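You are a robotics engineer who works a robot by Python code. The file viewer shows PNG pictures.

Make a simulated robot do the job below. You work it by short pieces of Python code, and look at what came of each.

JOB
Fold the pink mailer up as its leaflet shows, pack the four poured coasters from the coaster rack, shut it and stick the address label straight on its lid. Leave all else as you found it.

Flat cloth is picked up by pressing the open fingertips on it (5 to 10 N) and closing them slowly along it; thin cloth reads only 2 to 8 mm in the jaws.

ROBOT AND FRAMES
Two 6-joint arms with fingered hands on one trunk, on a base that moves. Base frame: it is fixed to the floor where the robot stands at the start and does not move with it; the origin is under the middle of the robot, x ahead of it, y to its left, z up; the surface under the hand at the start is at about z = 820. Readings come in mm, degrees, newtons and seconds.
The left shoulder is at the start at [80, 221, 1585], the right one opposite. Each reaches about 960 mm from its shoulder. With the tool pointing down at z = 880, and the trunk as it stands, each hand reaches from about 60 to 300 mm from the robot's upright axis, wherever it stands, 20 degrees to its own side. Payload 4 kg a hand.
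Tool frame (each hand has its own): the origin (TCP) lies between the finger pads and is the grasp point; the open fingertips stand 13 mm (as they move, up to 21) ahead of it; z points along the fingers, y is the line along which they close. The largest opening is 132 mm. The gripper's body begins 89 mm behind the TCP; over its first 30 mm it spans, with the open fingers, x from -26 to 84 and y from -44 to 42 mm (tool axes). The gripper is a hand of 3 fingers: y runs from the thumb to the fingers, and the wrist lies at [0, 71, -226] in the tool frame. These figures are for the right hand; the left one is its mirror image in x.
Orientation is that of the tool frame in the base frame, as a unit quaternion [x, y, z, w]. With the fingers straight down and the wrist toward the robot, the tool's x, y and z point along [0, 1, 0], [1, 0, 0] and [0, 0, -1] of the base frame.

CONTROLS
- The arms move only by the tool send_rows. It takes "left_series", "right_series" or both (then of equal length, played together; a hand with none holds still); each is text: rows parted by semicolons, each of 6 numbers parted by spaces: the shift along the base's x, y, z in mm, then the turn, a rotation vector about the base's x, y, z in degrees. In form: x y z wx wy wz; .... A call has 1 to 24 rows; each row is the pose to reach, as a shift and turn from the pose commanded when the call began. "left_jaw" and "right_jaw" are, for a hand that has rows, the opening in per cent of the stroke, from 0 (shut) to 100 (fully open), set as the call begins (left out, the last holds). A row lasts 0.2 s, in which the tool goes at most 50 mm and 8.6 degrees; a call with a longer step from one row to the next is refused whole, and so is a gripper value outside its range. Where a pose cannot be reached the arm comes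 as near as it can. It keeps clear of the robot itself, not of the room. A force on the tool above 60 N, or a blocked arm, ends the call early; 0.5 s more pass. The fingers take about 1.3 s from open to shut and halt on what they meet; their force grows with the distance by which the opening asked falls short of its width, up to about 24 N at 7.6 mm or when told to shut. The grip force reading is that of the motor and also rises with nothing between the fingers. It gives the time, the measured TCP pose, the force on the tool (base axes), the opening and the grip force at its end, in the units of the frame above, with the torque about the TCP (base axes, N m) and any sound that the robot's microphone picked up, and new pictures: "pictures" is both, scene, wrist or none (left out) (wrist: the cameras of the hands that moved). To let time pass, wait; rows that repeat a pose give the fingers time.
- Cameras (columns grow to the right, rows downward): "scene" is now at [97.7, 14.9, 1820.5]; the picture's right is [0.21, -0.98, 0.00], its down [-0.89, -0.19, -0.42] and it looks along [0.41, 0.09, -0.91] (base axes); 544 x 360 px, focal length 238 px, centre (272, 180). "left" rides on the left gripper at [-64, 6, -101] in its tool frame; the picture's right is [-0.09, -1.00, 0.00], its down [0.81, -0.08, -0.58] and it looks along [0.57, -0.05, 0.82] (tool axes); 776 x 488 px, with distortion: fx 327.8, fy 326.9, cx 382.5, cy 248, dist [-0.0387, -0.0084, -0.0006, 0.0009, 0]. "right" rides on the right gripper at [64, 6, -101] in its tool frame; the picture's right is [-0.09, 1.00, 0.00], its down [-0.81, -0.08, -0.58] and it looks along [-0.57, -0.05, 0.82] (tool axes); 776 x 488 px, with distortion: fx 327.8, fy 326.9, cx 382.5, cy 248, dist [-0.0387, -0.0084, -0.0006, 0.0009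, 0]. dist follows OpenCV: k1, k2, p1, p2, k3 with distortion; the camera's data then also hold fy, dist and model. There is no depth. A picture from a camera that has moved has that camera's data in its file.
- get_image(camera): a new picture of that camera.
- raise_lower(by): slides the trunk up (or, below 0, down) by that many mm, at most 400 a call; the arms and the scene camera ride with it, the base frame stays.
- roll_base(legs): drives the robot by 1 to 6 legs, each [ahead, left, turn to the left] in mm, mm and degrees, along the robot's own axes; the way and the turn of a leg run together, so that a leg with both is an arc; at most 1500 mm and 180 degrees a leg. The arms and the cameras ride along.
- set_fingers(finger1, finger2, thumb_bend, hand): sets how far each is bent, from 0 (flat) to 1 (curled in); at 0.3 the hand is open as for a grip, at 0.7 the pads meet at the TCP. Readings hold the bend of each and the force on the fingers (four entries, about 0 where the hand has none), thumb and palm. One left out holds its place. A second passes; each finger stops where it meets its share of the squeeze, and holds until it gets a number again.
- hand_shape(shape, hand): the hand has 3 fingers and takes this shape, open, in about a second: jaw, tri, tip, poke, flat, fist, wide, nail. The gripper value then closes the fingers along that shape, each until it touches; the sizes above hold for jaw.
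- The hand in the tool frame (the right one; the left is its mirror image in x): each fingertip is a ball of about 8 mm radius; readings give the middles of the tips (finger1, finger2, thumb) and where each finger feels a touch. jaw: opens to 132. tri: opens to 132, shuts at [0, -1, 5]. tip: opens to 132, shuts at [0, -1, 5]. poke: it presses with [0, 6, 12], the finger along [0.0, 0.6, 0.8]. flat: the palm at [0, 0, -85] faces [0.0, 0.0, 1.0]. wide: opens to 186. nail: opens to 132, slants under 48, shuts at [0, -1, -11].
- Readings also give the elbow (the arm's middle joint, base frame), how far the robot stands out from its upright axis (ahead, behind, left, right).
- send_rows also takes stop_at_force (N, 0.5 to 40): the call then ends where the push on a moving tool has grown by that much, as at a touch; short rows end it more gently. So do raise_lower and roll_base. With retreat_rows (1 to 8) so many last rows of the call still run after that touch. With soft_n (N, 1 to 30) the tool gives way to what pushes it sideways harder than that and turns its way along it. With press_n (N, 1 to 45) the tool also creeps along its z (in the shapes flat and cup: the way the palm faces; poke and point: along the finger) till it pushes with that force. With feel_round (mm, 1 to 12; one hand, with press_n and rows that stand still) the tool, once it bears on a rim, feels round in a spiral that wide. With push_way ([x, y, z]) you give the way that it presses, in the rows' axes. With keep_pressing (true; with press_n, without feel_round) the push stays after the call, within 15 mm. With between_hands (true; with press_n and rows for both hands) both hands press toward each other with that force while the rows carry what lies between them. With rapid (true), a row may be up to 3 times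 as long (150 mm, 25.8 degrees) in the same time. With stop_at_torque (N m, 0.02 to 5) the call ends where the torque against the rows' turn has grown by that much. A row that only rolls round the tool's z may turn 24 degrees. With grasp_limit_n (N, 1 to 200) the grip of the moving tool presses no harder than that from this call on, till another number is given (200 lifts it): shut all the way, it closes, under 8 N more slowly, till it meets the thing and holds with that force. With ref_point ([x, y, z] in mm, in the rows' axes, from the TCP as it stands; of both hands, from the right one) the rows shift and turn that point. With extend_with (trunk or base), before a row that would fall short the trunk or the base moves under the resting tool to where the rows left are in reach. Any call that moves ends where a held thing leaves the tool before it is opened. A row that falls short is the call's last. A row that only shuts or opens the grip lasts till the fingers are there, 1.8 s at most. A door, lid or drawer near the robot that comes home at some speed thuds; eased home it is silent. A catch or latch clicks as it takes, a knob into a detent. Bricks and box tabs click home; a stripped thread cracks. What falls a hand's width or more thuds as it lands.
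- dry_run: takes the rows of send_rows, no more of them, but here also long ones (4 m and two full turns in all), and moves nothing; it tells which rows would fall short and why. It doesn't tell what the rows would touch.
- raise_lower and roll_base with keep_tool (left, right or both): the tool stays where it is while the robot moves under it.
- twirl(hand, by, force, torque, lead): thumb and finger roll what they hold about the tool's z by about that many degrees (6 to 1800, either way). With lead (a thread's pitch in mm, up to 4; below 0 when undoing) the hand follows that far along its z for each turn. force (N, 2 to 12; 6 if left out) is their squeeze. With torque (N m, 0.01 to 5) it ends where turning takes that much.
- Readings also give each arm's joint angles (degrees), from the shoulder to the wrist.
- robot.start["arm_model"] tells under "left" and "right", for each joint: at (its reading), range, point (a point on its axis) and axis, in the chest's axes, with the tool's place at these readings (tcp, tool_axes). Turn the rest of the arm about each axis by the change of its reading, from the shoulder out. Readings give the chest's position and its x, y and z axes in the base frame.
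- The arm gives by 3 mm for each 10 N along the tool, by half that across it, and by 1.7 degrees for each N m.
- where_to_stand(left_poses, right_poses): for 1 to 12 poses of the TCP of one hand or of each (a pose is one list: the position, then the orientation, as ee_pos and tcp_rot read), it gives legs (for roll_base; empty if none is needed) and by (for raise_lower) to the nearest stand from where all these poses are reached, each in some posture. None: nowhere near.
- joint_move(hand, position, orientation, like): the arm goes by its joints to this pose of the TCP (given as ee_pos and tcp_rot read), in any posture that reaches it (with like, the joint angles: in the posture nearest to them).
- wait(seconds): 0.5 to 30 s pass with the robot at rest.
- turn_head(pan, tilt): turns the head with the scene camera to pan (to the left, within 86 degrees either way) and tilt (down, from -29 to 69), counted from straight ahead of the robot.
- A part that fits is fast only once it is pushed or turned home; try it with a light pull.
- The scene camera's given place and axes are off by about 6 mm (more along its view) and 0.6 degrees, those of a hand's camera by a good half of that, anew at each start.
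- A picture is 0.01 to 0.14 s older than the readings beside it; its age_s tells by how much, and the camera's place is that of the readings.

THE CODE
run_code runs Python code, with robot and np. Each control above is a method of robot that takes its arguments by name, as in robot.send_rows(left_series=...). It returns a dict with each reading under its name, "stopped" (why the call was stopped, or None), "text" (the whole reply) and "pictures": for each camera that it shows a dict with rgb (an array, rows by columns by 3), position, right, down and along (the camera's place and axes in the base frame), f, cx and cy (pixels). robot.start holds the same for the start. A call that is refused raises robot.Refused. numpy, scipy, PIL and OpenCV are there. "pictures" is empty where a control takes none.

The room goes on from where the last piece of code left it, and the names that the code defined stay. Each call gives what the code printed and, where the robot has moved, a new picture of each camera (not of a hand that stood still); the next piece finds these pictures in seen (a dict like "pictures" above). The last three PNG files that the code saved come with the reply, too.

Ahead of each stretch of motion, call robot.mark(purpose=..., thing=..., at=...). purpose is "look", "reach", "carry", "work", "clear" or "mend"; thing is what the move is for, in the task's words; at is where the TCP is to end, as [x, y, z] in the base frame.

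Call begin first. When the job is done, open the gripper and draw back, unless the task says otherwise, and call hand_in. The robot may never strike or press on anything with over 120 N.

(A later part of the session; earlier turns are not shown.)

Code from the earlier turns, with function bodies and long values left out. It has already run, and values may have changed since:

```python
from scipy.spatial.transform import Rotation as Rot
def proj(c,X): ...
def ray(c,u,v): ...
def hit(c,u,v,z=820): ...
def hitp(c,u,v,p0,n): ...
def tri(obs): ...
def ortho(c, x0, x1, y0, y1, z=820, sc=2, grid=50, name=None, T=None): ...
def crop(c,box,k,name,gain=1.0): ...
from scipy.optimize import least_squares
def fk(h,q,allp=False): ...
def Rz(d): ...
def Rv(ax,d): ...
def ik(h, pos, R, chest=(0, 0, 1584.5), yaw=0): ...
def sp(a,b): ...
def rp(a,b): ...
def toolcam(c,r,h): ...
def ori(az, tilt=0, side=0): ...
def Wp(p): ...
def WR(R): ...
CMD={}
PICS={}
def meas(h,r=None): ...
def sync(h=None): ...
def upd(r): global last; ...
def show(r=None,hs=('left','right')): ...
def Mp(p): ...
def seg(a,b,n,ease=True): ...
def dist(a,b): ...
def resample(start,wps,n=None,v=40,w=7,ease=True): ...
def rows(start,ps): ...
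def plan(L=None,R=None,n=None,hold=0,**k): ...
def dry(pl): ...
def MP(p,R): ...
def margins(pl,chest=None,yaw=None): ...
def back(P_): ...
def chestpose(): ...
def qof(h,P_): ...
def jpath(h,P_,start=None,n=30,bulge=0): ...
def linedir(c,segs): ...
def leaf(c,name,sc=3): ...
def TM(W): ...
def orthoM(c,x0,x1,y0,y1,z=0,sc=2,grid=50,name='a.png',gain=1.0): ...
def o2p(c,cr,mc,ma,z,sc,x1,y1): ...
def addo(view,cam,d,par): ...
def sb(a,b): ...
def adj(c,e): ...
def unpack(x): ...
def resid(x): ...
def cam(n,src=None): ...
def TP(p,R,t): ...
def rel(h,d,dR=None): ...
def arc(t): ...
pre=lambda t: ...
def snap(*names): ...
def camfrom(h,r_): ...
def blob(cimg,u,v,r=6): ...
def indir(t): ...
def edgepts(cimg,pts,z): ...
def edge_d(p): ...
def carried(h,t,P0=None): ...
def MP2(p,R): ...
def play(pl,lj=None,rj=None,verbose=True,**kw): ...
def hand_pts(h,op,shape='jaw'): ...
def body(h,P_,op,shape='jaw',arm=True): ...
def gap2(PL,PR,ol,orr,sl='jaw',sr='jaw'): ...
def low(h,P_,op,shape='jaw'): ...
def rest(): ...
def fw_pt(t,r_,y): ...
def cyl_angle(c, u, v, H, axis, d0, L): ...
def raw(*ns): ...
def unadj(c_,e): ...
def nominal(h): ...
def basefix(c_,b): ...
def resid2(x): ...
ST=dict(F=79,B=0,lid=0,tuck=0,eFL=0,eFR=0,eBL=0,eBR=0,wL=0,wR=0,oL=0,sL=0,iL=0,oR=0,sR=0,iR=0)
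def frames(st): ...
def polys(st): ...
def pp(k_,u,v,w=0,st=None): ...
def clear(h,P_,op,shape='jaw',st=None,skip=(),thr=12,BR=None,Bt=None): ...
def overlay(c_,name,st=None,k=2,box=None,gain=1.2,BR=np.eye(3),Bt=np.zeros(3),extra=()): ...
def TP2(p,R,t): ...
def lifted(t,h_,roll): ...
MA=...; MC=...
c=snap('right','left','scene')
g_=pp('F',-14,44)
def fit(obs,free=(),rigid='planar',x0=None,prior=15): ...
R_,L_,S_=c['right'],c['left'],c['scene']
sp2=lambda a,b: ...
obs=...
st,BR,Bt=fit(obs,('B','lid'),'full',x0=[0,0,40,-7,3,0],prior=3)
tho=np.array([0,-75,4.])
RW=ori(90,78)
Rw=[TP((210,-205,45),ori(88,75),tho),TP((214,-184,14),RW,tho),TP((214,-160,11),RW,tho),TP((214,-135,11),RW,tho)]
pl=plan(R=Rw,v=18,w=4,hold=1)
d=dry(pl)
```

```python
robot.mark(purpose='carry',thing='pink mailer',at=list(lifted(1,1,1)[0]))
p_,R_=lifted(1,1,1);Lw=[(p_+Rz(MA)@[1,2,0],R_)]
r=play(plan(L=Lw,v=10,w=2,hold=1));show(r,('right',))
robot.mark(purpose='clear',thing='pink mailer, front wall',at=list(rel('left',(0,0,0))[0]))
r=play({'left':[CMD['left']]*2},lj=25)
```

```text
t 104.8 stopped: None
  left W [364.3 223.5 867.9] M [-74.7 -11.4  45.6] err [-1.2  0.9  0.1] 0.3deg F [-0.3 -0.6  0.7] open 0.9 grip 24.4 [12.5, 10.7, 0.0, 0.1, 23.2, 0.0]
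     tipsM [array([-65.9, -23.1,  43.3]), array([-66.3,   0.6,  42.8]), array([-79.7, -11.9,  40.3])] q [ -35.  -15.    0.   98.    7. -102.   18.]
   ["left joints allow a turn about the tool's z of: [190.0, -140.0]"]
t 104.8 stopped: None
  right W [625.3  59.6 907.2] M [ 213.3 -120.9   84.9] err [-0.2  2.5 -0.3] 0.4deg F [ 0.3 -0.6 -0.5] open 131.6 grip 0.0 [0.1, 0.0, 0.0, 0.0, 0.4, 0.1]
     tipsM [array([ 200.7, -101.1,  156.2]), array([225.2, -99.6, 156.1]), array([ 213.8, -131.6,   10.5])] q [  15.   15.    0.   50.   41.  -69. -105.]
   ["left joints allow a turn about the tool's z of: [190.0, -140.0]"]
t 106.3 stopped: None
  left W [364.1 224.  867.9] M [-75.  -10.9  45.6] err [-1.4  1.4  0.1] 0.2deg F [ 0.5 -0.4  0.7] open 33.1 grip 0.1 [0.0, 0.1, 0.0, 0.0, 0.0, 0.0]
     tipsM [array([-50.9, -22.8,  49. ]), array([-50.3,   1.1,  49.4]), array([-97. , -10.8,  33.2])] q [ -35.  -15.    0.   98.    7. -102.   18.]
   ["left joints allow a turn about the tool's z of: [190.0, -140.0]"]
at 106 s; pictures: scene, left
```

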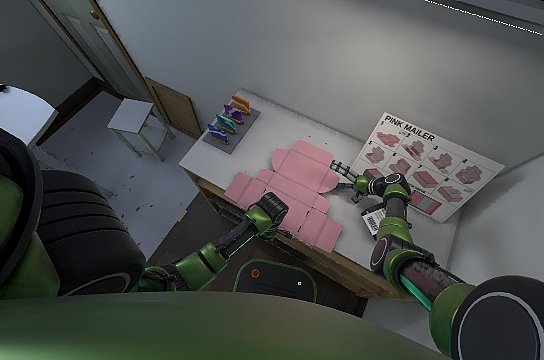

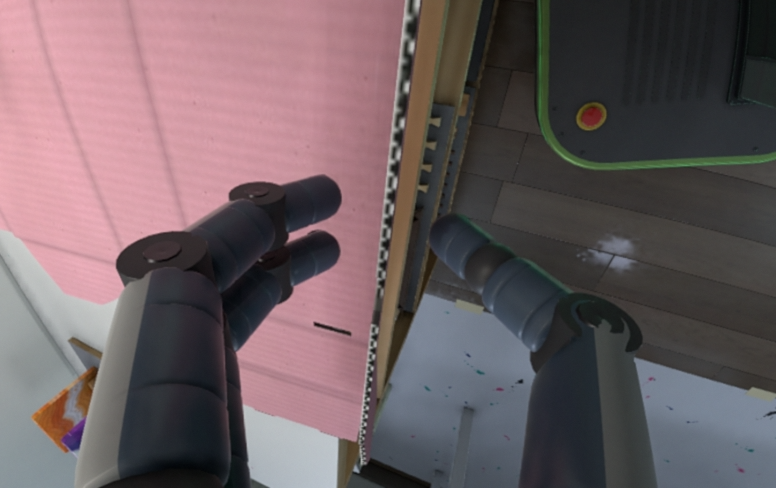

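```python
RH=ori(0,16)
Lw=[MP((-82,-6,95),ori(0,20)),MP((-60,0,106),ori(0,18)),MP((-10,12,98),RH),MP((14,18,70),RH)]
pl=plan(L=Lw,v=24);margins(pl);print([clear('left',a,33,thr=8) for a in pl['left']])
robot.mark(purpose='reach',thing='pink mailer, floor',at=list(Wp((18,20,12))))
r=play(pl)
pl=plan(L=[MP((18,20,17),RH)],n=4,hold=1);print([clear('left',a,0,thr=12) for a in pl['left']])
r=play(pl,lj=0)
robot.mark(purpose='work',thing='pink mailer, hold the floor down',at=list(Wp((18,20,12))))
r=play({'left':[rel('left',(0,0,-3))]*4},press_n=20,push_way=[0,0,-1],keep_pressing=True);show(r,('right',))
c=snap('left','right','scene')
overlay(c['left'],'a.png',k=2,gain=1);overlay(c['scene'],'c.png',k=8,box=(210,135,360,265),gain=1)
```

```text
left [10, 7, 3, 0, 0, 0, 1, 3]
[{}, {}, {}, {}, {}, {}, {}, {}]
t 108.4 stopped: None
  left W [454.4 235.3 893.1] M [11.3 17.9 70.8] err [-2.7  0.4  0.8] 0.3deg F [-0.2  0.9 -0.1] open 33.1 grip 0.1 [0.0, 0.1, 0.0, 0.1, 0.0, 0.0]
     tipsM [array([35.6,  6. , 72.2]), array([36.3, 29.9, 72.9]), array([-11.5,  18.1,  60.1])] q [ -26.   -1.    0.   90.    4. -112.   10.]
   ["left joints allow a turn about the tool's z of: [180.0, -160.0]"]
[{}, {}, {'floor': (11, 't_dist')}, {'floor': (1, 't_dist')}, {'floor': (1, 't_dist')}]
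t 110.0 stopped: None
  left W [458.6 236.4 839.7] M [15.2 19.8 17.4] err [-2.8  0.3  0.4] 0.2deg F [-0.3 -0.9  0.5] open 0.0 grip 24.0 [0.0, 0.0, 0.1, 0.0, 0.0, 0.0]
     tipsM [array([20.1,  7.7, 15. ]), array([19.2, 31.4, 14.5]), array([14.7, 19.2, 15.4])] q [ -26.    1.    0.   78.    4. -103.    8.]
   ["left joints allow a turn about the tool's z of: [180.0, -150.0]"]
t 111.3 stopped: None
  left W [459.5 236.5 833.8] M [16.1 20.  11.5] err [-1.9  0.4  6. ] 0.4deg F [-1.2  0.3 20.1] open 0.0 grip 24.5 [0.0, 0.0, 0.1, 0.0, 0.1, 0.0]
     tipsM [array([19.2,  8.4,  8.9]), array([17.6, 32. ,  9.6]), array([15.5, 20. , 11.8])] q [ -26.    2.    0.   76.    3. -101.    8.]
   ["left joints allow a turn about the tool's z of: [180.0, -150.0]"]
t 111.3 stopped: None
  right W [625.2  57.8 908.5] M [ 213.6 -122.7   86.2] err [-0.3  0.7  1. ] 0.3deg F [ 0.3 -0.  -1.6] open 131.0 grip 0.1 [0.0, 0.0, 0.0, 0.0, 1.0, 0.1]
     tipsM [array([ 200.9, -102.9,  157.5]), array([ 225.4, -101.5,  157.4]), array([ 214.1, -133.3,   11.8])] q [  15.   16.    0.   49.   42.  -69. -105.]
   ["left joints allow a turn about the tool's z of: [180.0, -150.0]"]
at 111 s; pictures: scene, left, a.png, c.png
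```

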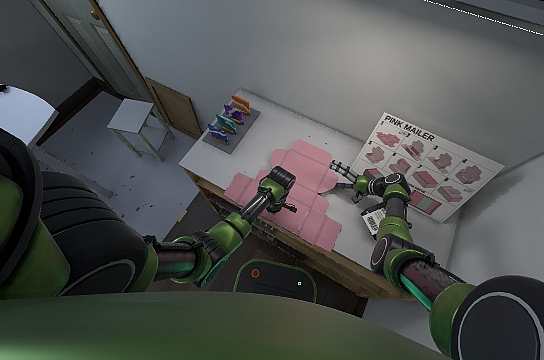

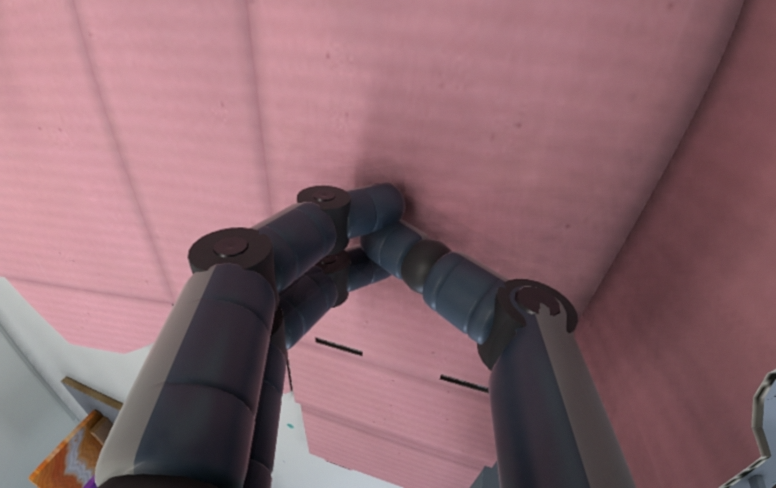

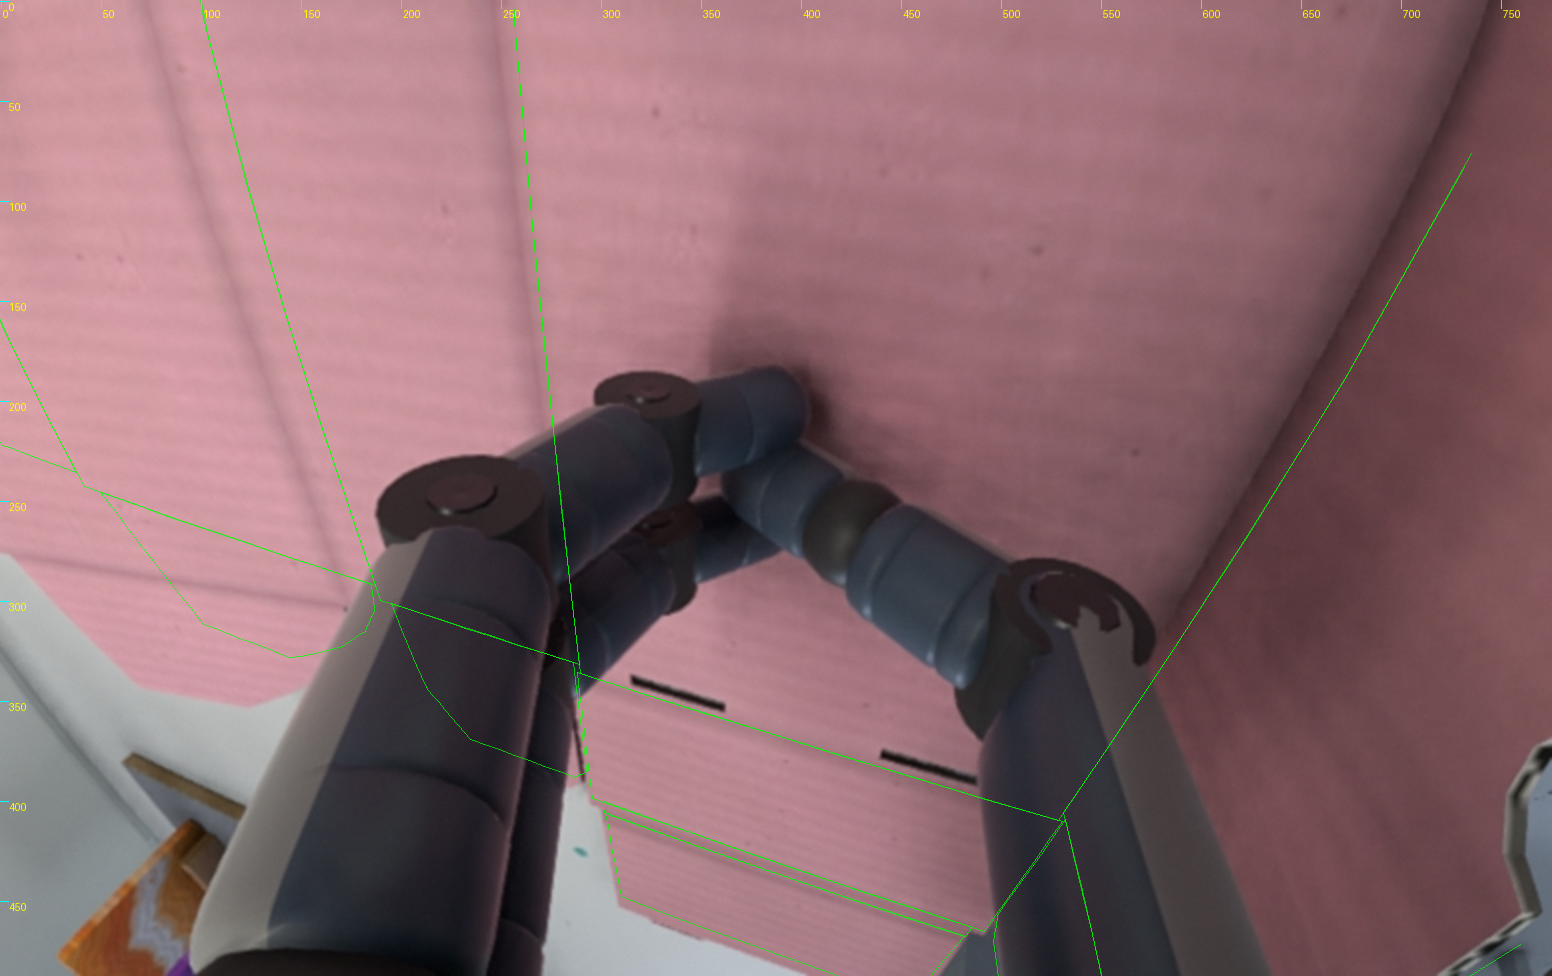

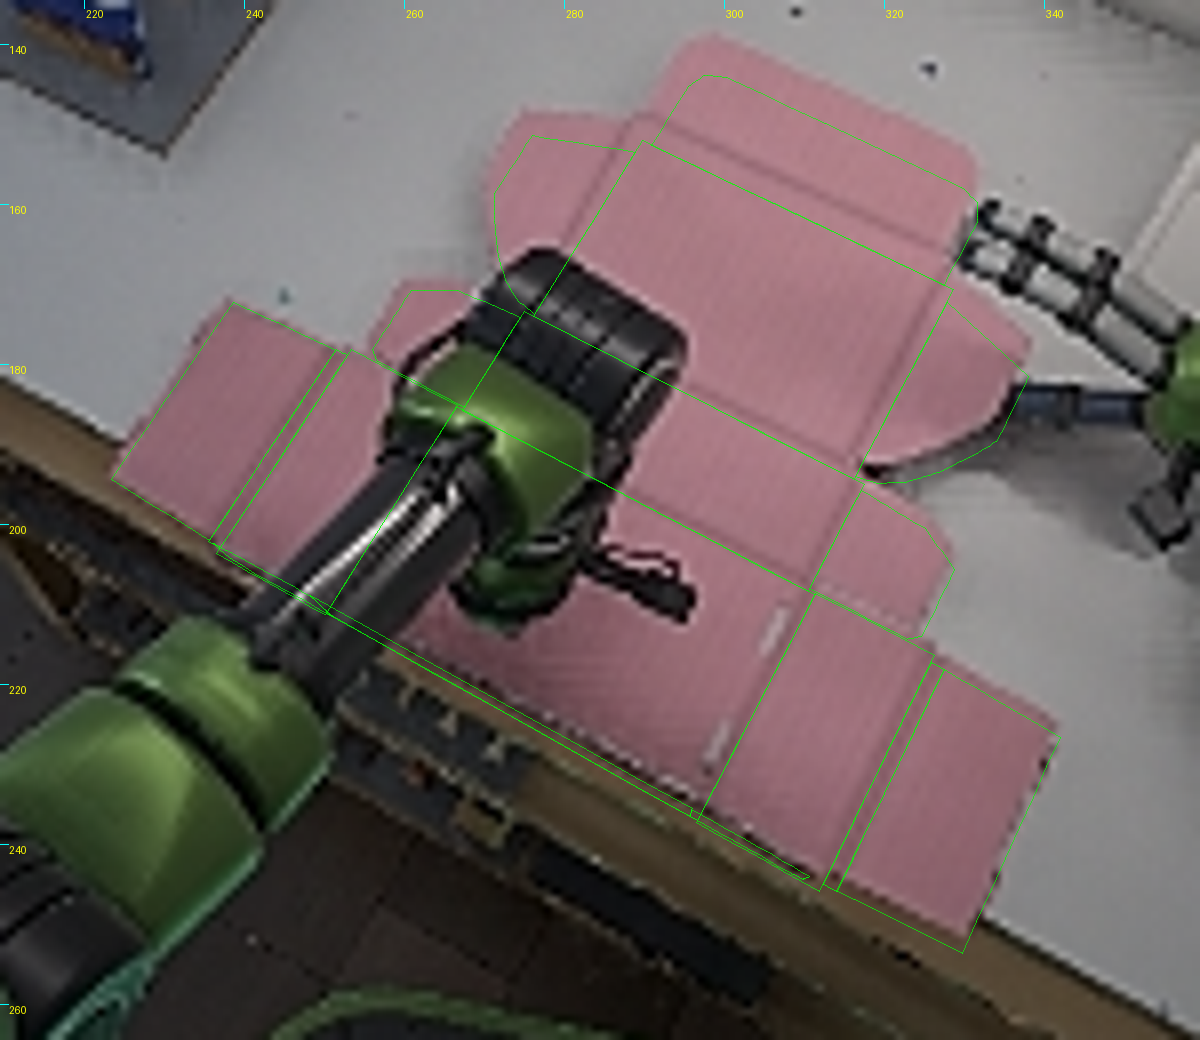

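```python
L_,S_=c['left'],c['scene']
st,BR,Bt=fit([(L_,'floor',(102,49,1),(315.5,339)),(L_,'floor',(102,21,1),(361.5,353)),(L_,'floor',(102,-21,1),(440,376.5)),(L_,'iL',(61,65.5,1),(309.5,453)),(L_,'floor',(-5,67.5,1),(251,100)),(S_,'floor',(-102,35,1),sp2(773,633)),(S_,'floor',(-102,-35,1),sp2(716,747)),(S_,'iR',(61,65.5,1),sp2(1058,722)),(S_,'iL',(61,65.5,1),sp2(229,298))][:4]+[(S_,'floor',(-102,35,1),sp2(773,633)),(S_,'floor',(-102,-35,1),sp2(716,747)),(S_,'iR',(61,65.5,1),sp2(1058,722)),(S_,'iL',(61,65.5,1),sp2(229,298))])
def rebase(st,BR,Bt):
    global MC,MA
    MC=Wp(Bt);MA+=np.degrees(np.arctan2(BR[1,0],BR[0,0]));ST.update(st);print(MC,MA)
rebase(st,BR,Bt)
def bw_pt(t,r_=150,y=-130,off=9.5): t=np.radians(t);return (67.5+r_*np.cos(t)+off*np.sin(t),y,1+r_*np.sin(t)-off*np.cos(t))
for B_ in (75,80,85): print(B_,clear('left',meas('left'),0,st=dict(B=B_,lid=4),thr=30))
CMD['right']=meas('right')
Rw=[TP(bw_pt(t),ori(90,78),tho) for t in (12,20,30,40,50,60,70,78)]
pl=plan(R=Rw,v=16,hold=2);margins(pl);d=dry(pl);print([gap2(meas('left'),a,0,132)[0] for a in Rw])
if 'every row is in reach' in d['text']:
    robot.mark(purpose='work',thing='pink mailer, back wall',at=list(Rw[-1][0]))
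    r=play(pl);show(r,('left',))
```

```text
fit [3.1 0.9 0.8] {} res [0.6 0.9 0.9 1.9 0.9 0.4 0.9 0.6]
[443.  220.3 822.3] -10.511310242481333
75 {'floor': (-5, 't_dist'), 'F': (21, 't_mid')}
80 {'floor': (-5, 't_dist'), 'F': (21, 't_mid'), 'B': (29, 'f_mid'), 'tuck': (29, 'wrist')}
85 {'floor': (-5, 't_dist'), 'F': (21, 't_mid'), 'B': (24, 'f_mid'), 'lid': (24, 'wrist'), 'tuck': (8, 'wrist')}
right [46, 44, 41, 39, 36, 33, 31, 29, 28, 26, 25, 25, 25, 25, 25]
every row is in reach
right fingertips at the last pose, as now bent (base frame): [[520.0, 107.0, 1112.0], [544.0, 103.0, 1112.0], [526.0, 73.0, 967.0]]
[176, 166, 153, 140, 126, 112, 99, 89]
t 114.4 stopped: None
  right W [ 528.6   85.3 1042.1] M [ 108.8 -117.1  219.8] err [ 1.   1.1 -0.1] 0.5deg F [ 1.  -2.1 -1.8] open 130.9 grip 0.1 [0.1, 0.1, 0.1, 0.1, 2.5, 0.0]
     tipsM [array([ 96.1, -96.7, 291. ]), array([120.6, -95.2, 290.8]), array([ 109.3, -128.3,  145.5])] q [ 13.  -7.   0. 100.  38. -90. -86.]
   ["right joints allow a turn about the tool's z of: [40.0, -70.0]"]
t 114.4 stopped: None
  left W [459.7 236.5 833.7] M [13.5 19.  11.4] err [-1.7  0.4  5.9] 0.4deg F [-0.4  0.8 18.9] open 0.0 grip 23.8 [0.0, 0.1, 0.0, 0.0, 0.0, 0.1]
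     tipsM [array([16.5,  7.4,  8.8]), array([15.1, 31. ,  9.5]), array([12.8, 19. , 11.7])] q [ -26.    2.    0.   76.    3. -101.    8.]
   ["right joints allow a turn about the tool's z of: [40.0, -70.0]"]
at 114 s; pictures: scene, right
```

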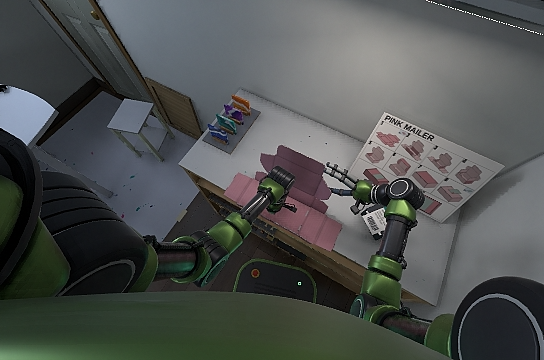

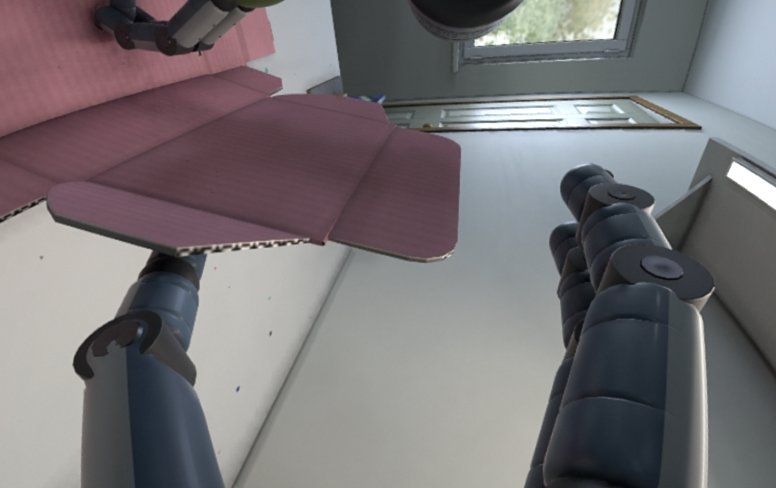

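```python
c=snap('right','scene');R_=c['right']
st,_,_=fit([(R_,'wR',(102,58),(178,250)),(R_,'wR',(122,0),(309,241)),(R_,'lid',(-99,131),(324,244)),(R_,'wL',(102,58,1),(383,108)),(R_,'lid',(99,131,1),(395,126)),(R_,'wL',(1.5,0,1),(270,96)),(R_,'tuck',(-76,63),(457,247)),(R_,'tuck',(76,63),(461,147))],('B','lid','tuck','wR'),'none',prior=200)
overlay(R_,'a.png',st=st,k=3,box=(0,0,500,300),gain=1.3)
```

```text
fit [] {'B': 67.7, 'lid': 8.0, 'tuck': 2.2, 'wR': 28.6} res [1.  1.3 2.6 2.5 3.3 0.3 6.2 4. ]
at 114 s; pictures: a.png
```

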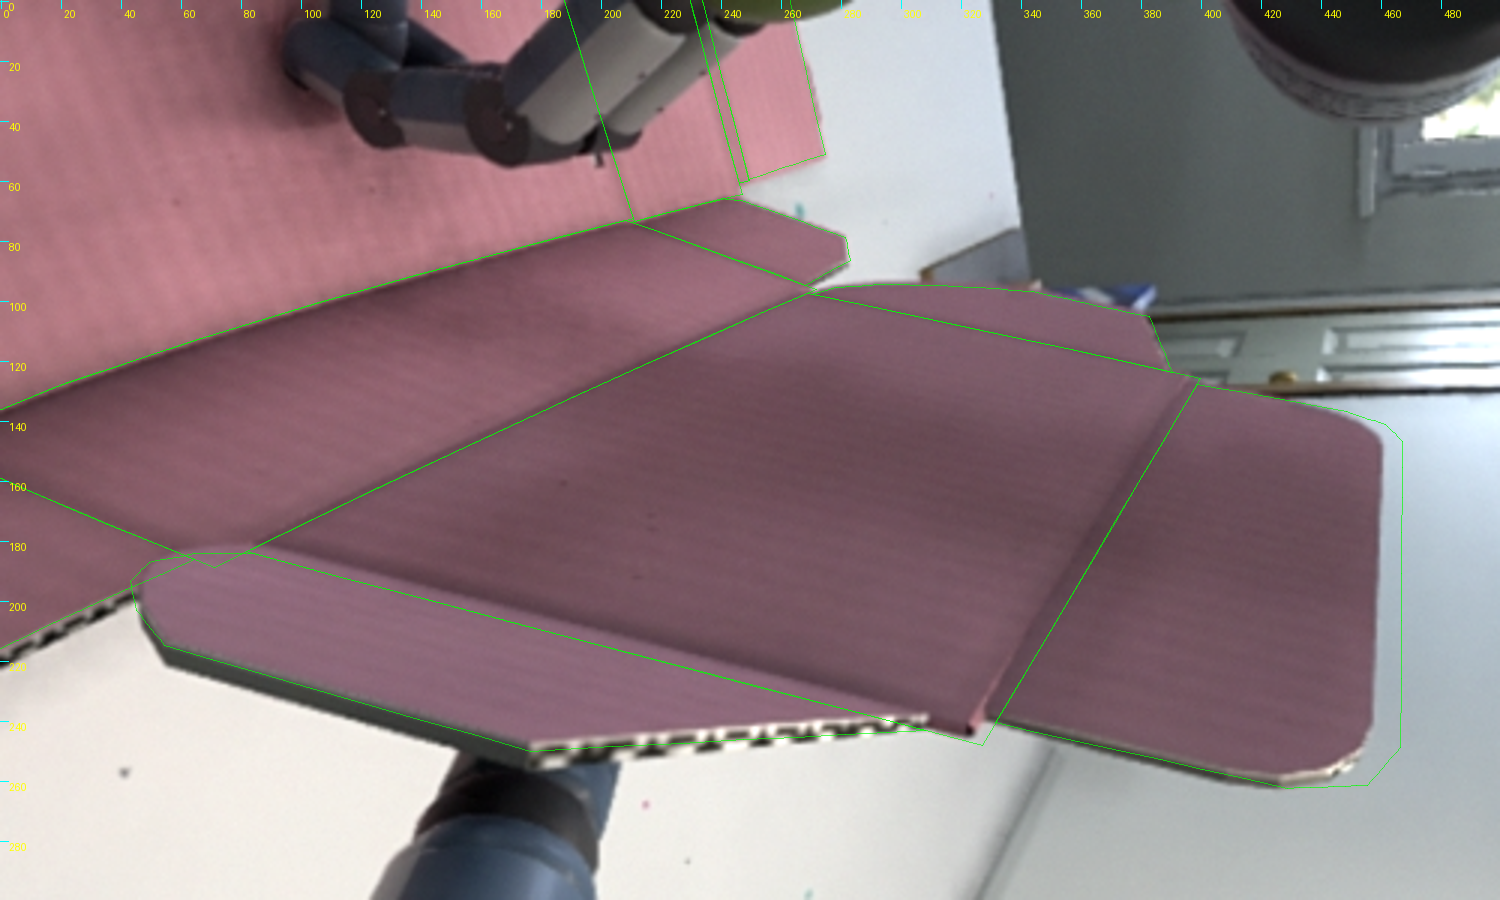

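```python
Rw=[TP(bw_pt(t),ori(90,78),tho) for t in (65,50,38,27)]
robot.mark(purpose='work',thing='pink mailer, back wall',at=list(Rw[-1][0]))
r=play(plan(R=Rw,v=24))
RH=ori(-90,32)
Lw=[rel('left',(0,5,35)),MP((15,90,62),ori(-40,24)),MP((14,180,45),ori(-85,31)),MP((14,200,18),RH)]
pl=plan(L=Lw,v=34,w=7);margins(pl);print([clear('left',a,0,st=dict(B=25),thr=8) for a in pl['left']])
print([clear('left',MP((14,200,12),RH),0,st=dict(B=B_,lid=8),skip=('iL','sL','oL'),thr=25) for B_ in (80,100,120,140)])
d=dry(pl)
if 'every row is in reach' in d['text']:
    robot.mark(purpose='reach',thing='pink mailer, left side flap',at=list(Lw[-1][0]))
    r=play(pl)
    robot.mark(purpose='work',thing='pink mailer, hold it down',at=list(Wp((14,200,12))))
    r=play({'left':[rel('left',(0,0,-3))]*4},press_n=28,push_way=[0,0,-1],keep_pressing=True);show(r,('right',))
    c=snap('left','right','scene')
    overlay(c['left'],'a.png',k=2,gain=1,st=dict(B=20,lid=2,wR=10));overlay(c['right'],'b.png',k=2,gain=1,st=dict(B=20,lid=2,wR=10))
```

```text
t 116.4 stopped: None
  right W [623.2  65.8 956.7] M [ 205.4 -119.   134.4] err [-0.2 -0.7 -0.4] 0.4deg F [-0.6 -0.2  0.5] open 131.1 grip 0.0 [0.0, 0.0, 0.0, 0.0, 0.1, 0.0]
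     tipsM [array([192.9, -99.1, 205.7]), array([217.4, -97.6, 205.5]), array([ 205.6, -129.7,   60. ])] q [ 14.  11.   0.  65.  39. -78. -97.]
   ["right joints allow a turn about the tool's z of: [60.0, -60.0]"]
left [11, 8, 9, 9, 11, 13, 15, 18, 21, 25, 28, 31, 33, 35, 39, 42]
[{'floor': (8, 't_dist')}, {}, {}, {}, {}, {}, {}, {}, {}, {}, {}, {}, {}, {}, {}, {'iL': (0, 't_dist')}]
[{}, {}, {'eBL': (17, 'f_mid')}, {'eBL': (11, 'f_dist')}]
every row is in reach
left fingertips at the last pose, as now bent (base frame): [[478.0, 414.0, 837.0], [502.0, 411.0, 838.0], [490.0, 415.0, 839.0]]
t 120.3 stopped: None
  left W [489.3 416.5 838.5] M [  9.7 201.4  16.2] err [-3.9  2.1 -1.8] 0.3deg F [ 0.1 -0.1 -0.6] open 0.0 grip 24.1 [0.1, 0.1, 0.1, 0.0, 0.0, 0.1]
     tipsM [array([ -1.9, 197.6,  14.6]), array([ 21.8, 197.9,  14.5]), array([  9.3, 200.6,  16.1])] q [  10.    7.    0.   70.   -8.  -73. -115.]
   ["left joints allow a turn about the tool's z of: [40.0, -80.0]"]
t 121.6 stopped: None
  left W [490.6 420.6 832.9] M [ 10.3 205.7  10.6] err [-2.6  6.2  8. ] 0.3deg F [-5.2  3.1 26.8] open 0.0 grip 5.0 [0.0, 18.4, 0.0, 0.0, 0.0, 0.0]
     tipsM [array([ -1.8, 199. ,   9. ]), array([ 22.8, 199.6,   9.8]), array([  9.8, 204.5,   9.7])] q [  11.    8.    0.   66.   -7.  -71. -115.]
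   ["left joints allow a turn about the tool's z of: [40.0, -70.0]"]
t 121.6 stopped: None
  right W [623.4  66.6 956.9] M [ 205.4 -118.2  134.6] err [-0.   0.1 -0.2] 0.2deg F [ 0.1  0.4 -0.6] open 131.6 grip 0.1 [0.0, 0.0, 0.1, 0.0, 0.4, 0.0]
     tipsM [array([192.9, -98.1, 205.9]), array([217.4, -96.6, 205.7]), array([ 205.8, -129. ,   60.2])] q [ 14.  11.   0.  64.  39. -77. -97.]
   ["left joints allow a turn about the tool's z of: [40.0, -70.0]"]
at 122 s; pictures: scene, right, left, a.png, b.png
```

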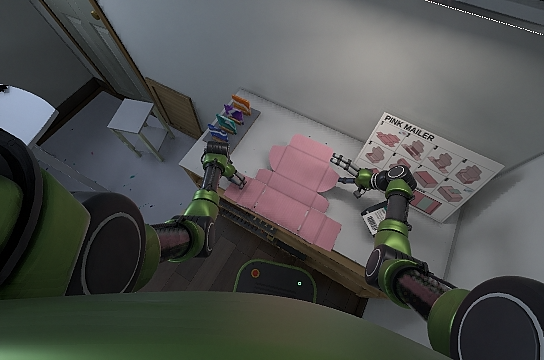

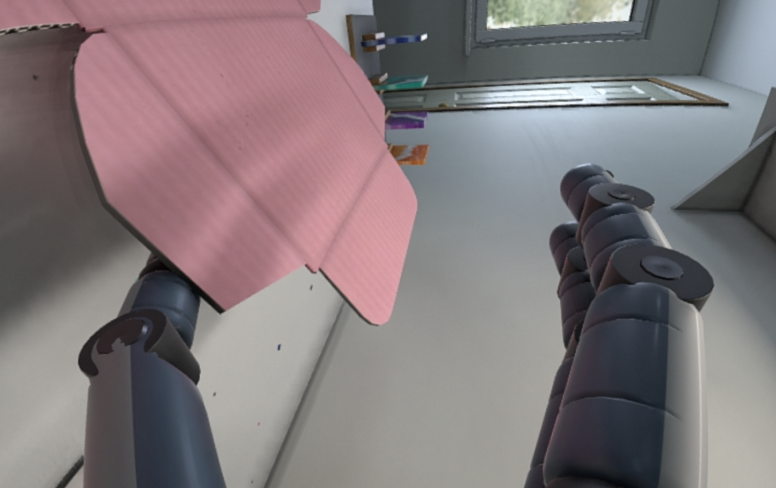

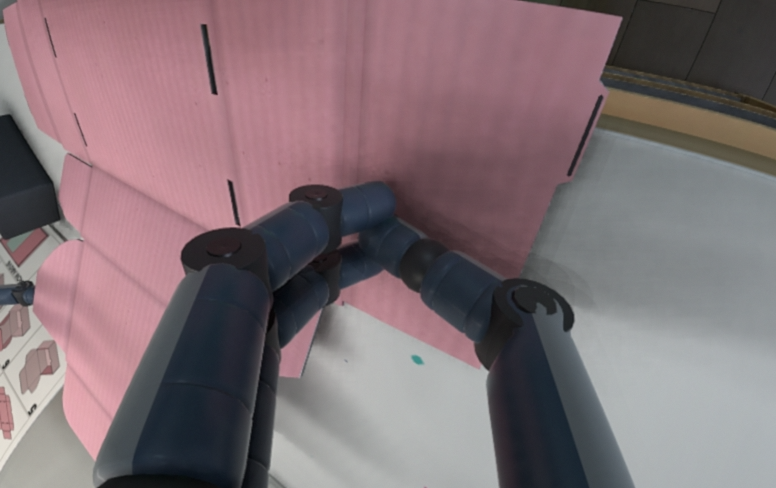

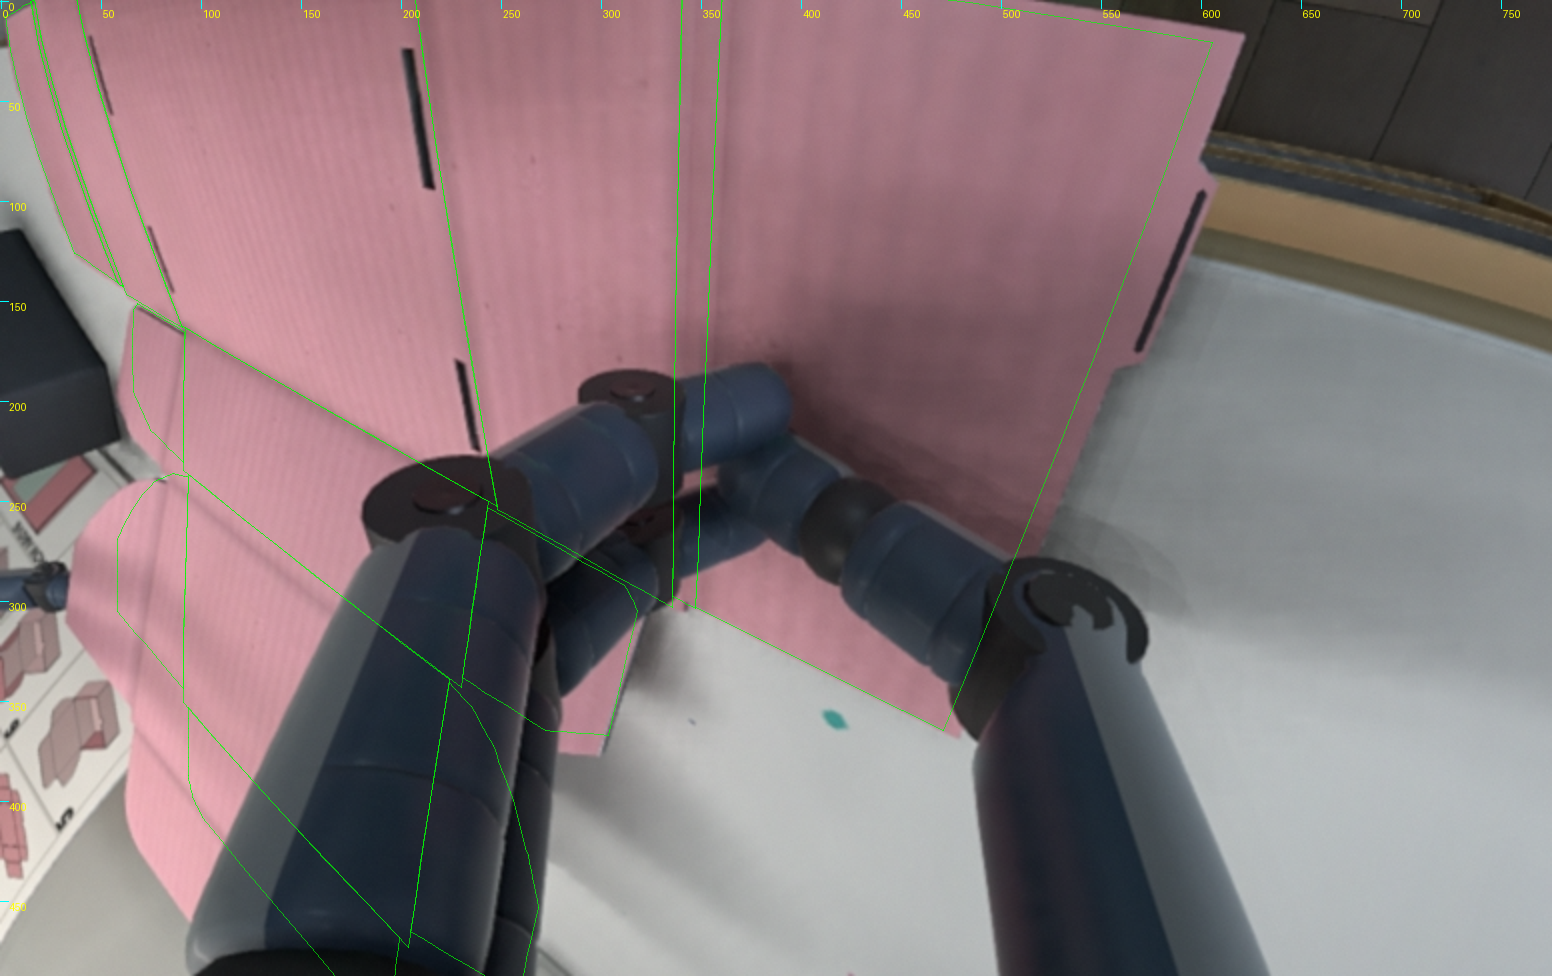

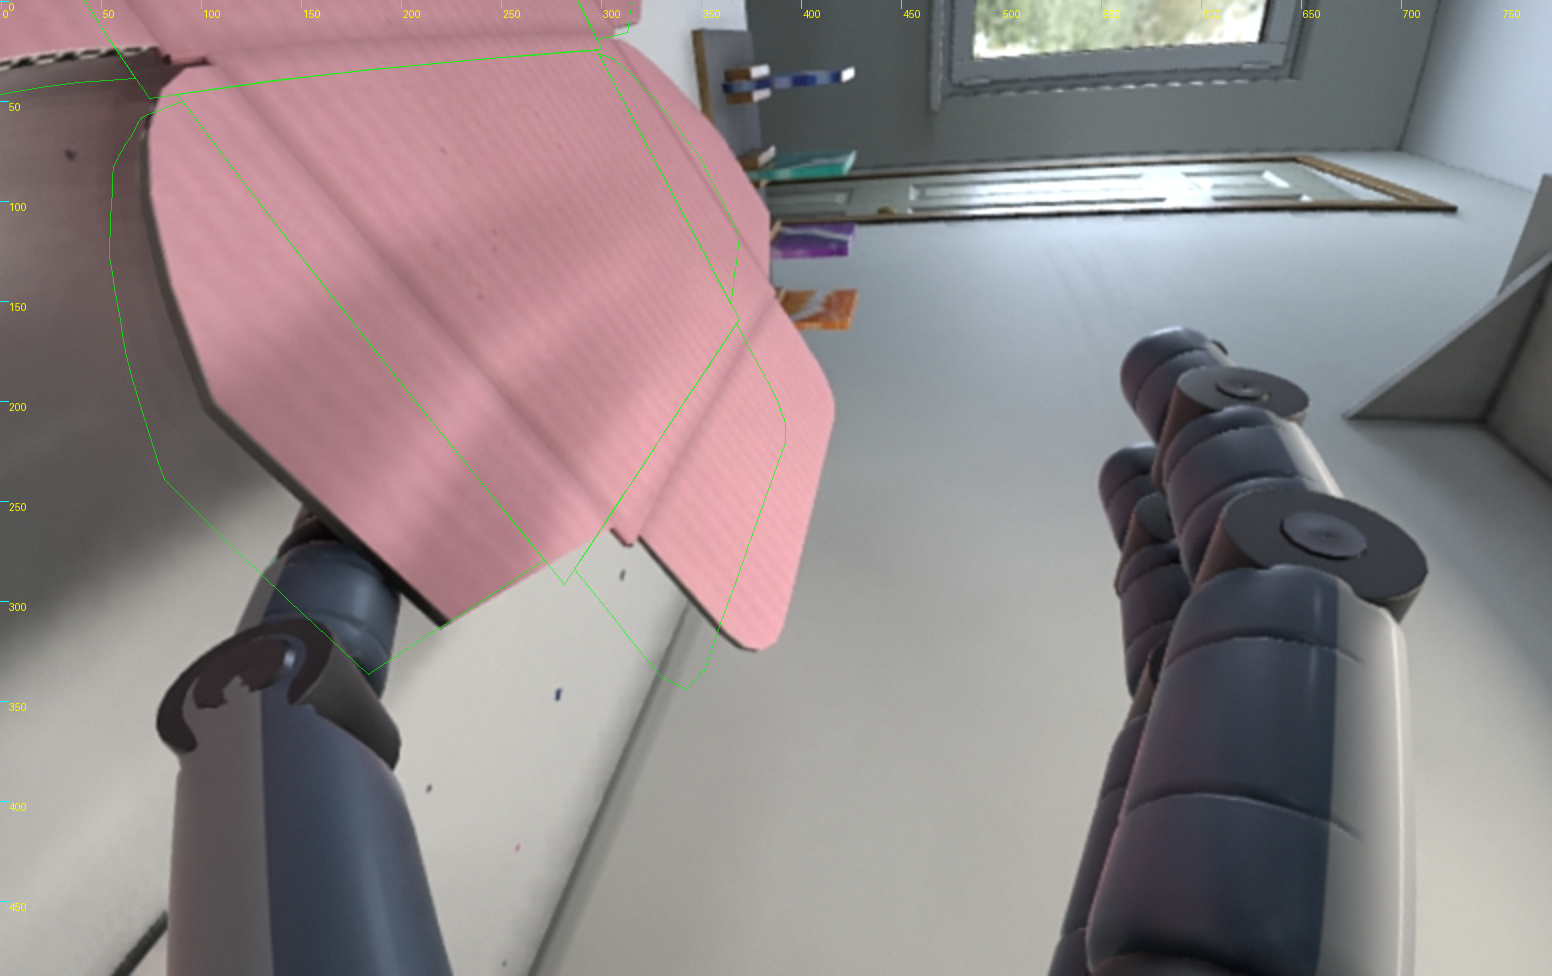

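```python
seq=[(32,2,81,-128),(45,3,81,-120),(58,5,81,-102),(72,7,81,-84),(86,8,81,-74),(100,8,80,-72),(112,8,72,-72),(124,8,62,-72),(135,9,56,-72)]
Rw=[TP(pp('lid',y,l,-9.5,dict(B=B_,lid=ld)),ori(90,80),tho) for B_,ld,l,y in seq]
for a,(B_,ld,l,y) in zip(Rw,seq): print(B_,clear('right',a,132,st=dict(B=B_,lid=ld,wR=8),thr=10),gap2(meas('left'),a,0,132)[0])
pl=plan(R=Rw,v=19,hold=3);margins(pl);d=dry(pl);print(len(pl['right']))
if 'every row is in reach' in d['text']:
    robot.mark(purpose='work',thing='pink mailer, back wall',at=list(Rw[-1][0]))
    r=play(pl);show(r,('left',))
```

```text
32 {'wR': (-2, 't_mid')} 350
45 {'wR': (-5, 't_mid')} 334
58 {'lid': (1, 't_dist'), 'wR': (-8, 't_mid')} 308
72 {'lid': (-1, 't_dist'), 'wR': (-4, 't_mid')} 282
86 {'lid': (-1, 't_dist'), 'wR': (-1, 't_mid')} 259
100 {'lid': (0, 't_dist'), 'wR': (2, 't_mid')} 242
112 {'lid': (0, 't_dist'), 'wR': (3, 't_dist')} 230
124 {'lid': (1, 't_dist'), 'wR': (4, 't_dist')} 222
135 {'lid': (1, 't_dist'), 'wR': (5, 't_dist')} 218
right [37, 35, 34, 32, 31, 30, 30, 30, 30, 31, 32, 33, 35, 37, 40, 42, 43, 43, 43, 43, 43]
every row is in reach
right fingertips at the last pose, as now bent (base frame): [[403.0, 182.0, 1058.0], [427.0, 179.0, 1058.0], [410.0, 153.0, 911.0]]
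21
t 126.0 stopped: None
  right W [410.  165.9 987.3] M [-22.5 -59.5 165. ] err [-0.9  3.7  0.1] 0.4deg F [1.3 1.3 2. ] open 130.9 grip 0.1 [0.0, 0.0, 0.0, 0.0, 2.2, 0.0]
     tipsM [array([-35.1, -41.9, 236.9]), array([-10.6, -40.3, 236.8]), array([-22.5, -68.6,  91.3])] q [ -3. -23.   0. 103.  40. -69. -82.]
   ["right joints allow a turn about the tool's z of: [280.0, -60.0]"]
t 126.0 stopped: None
  left W [491.  420.6 832.6] M [ 10.7 205.7  10.3] err [-2.2  6.2  7.7] 0.4deg F [-3.8  1.8 27.7] open 0.0 grip 5.0 [0.0, 18.2, 0.1, 0.0, 0.0, 0.0]
     tipsM [array([ -1.2, 199. ,  10. ]), array([ 22.5, 199. ,  10.3]), array([ 10.2, 204.6,   9.4])] q [  11.    8.    0.   66.   -7.  -71. -115.]
   ["right joints allow a turn about the tool's z of: [280.0, -60.0]"]
at 126 s; pictures: scene, right
```

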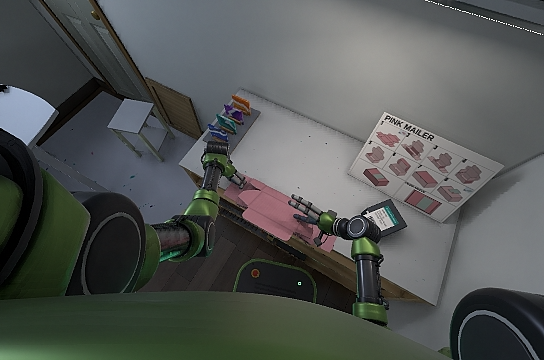

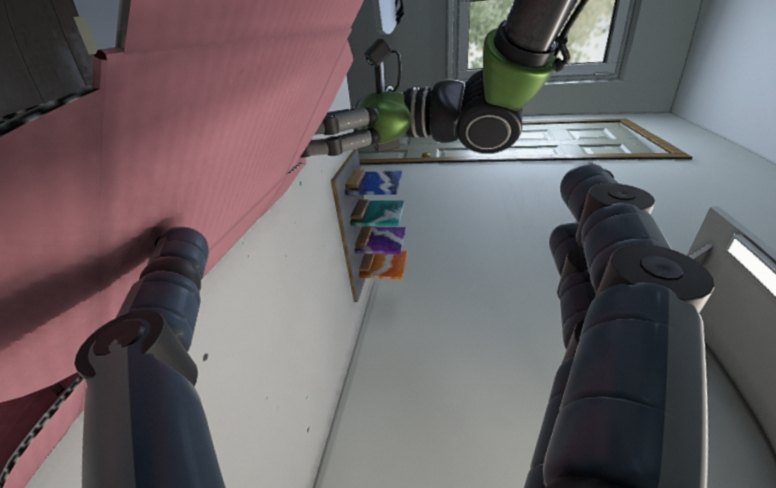

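```python
c=snap('left','right');PICS['h']=c
overlay(c['left'],'a.png',k=2,gain=1.2,st=dict(B=135,lid=9,wR=8));overlay(c['right'],'b.png',k=3,box=(0,0,480,488),gain=1.2,st=dict(B=135,lid=9,wR=8))
```

```text
at 126 s; pictures: a.png, b.png
```

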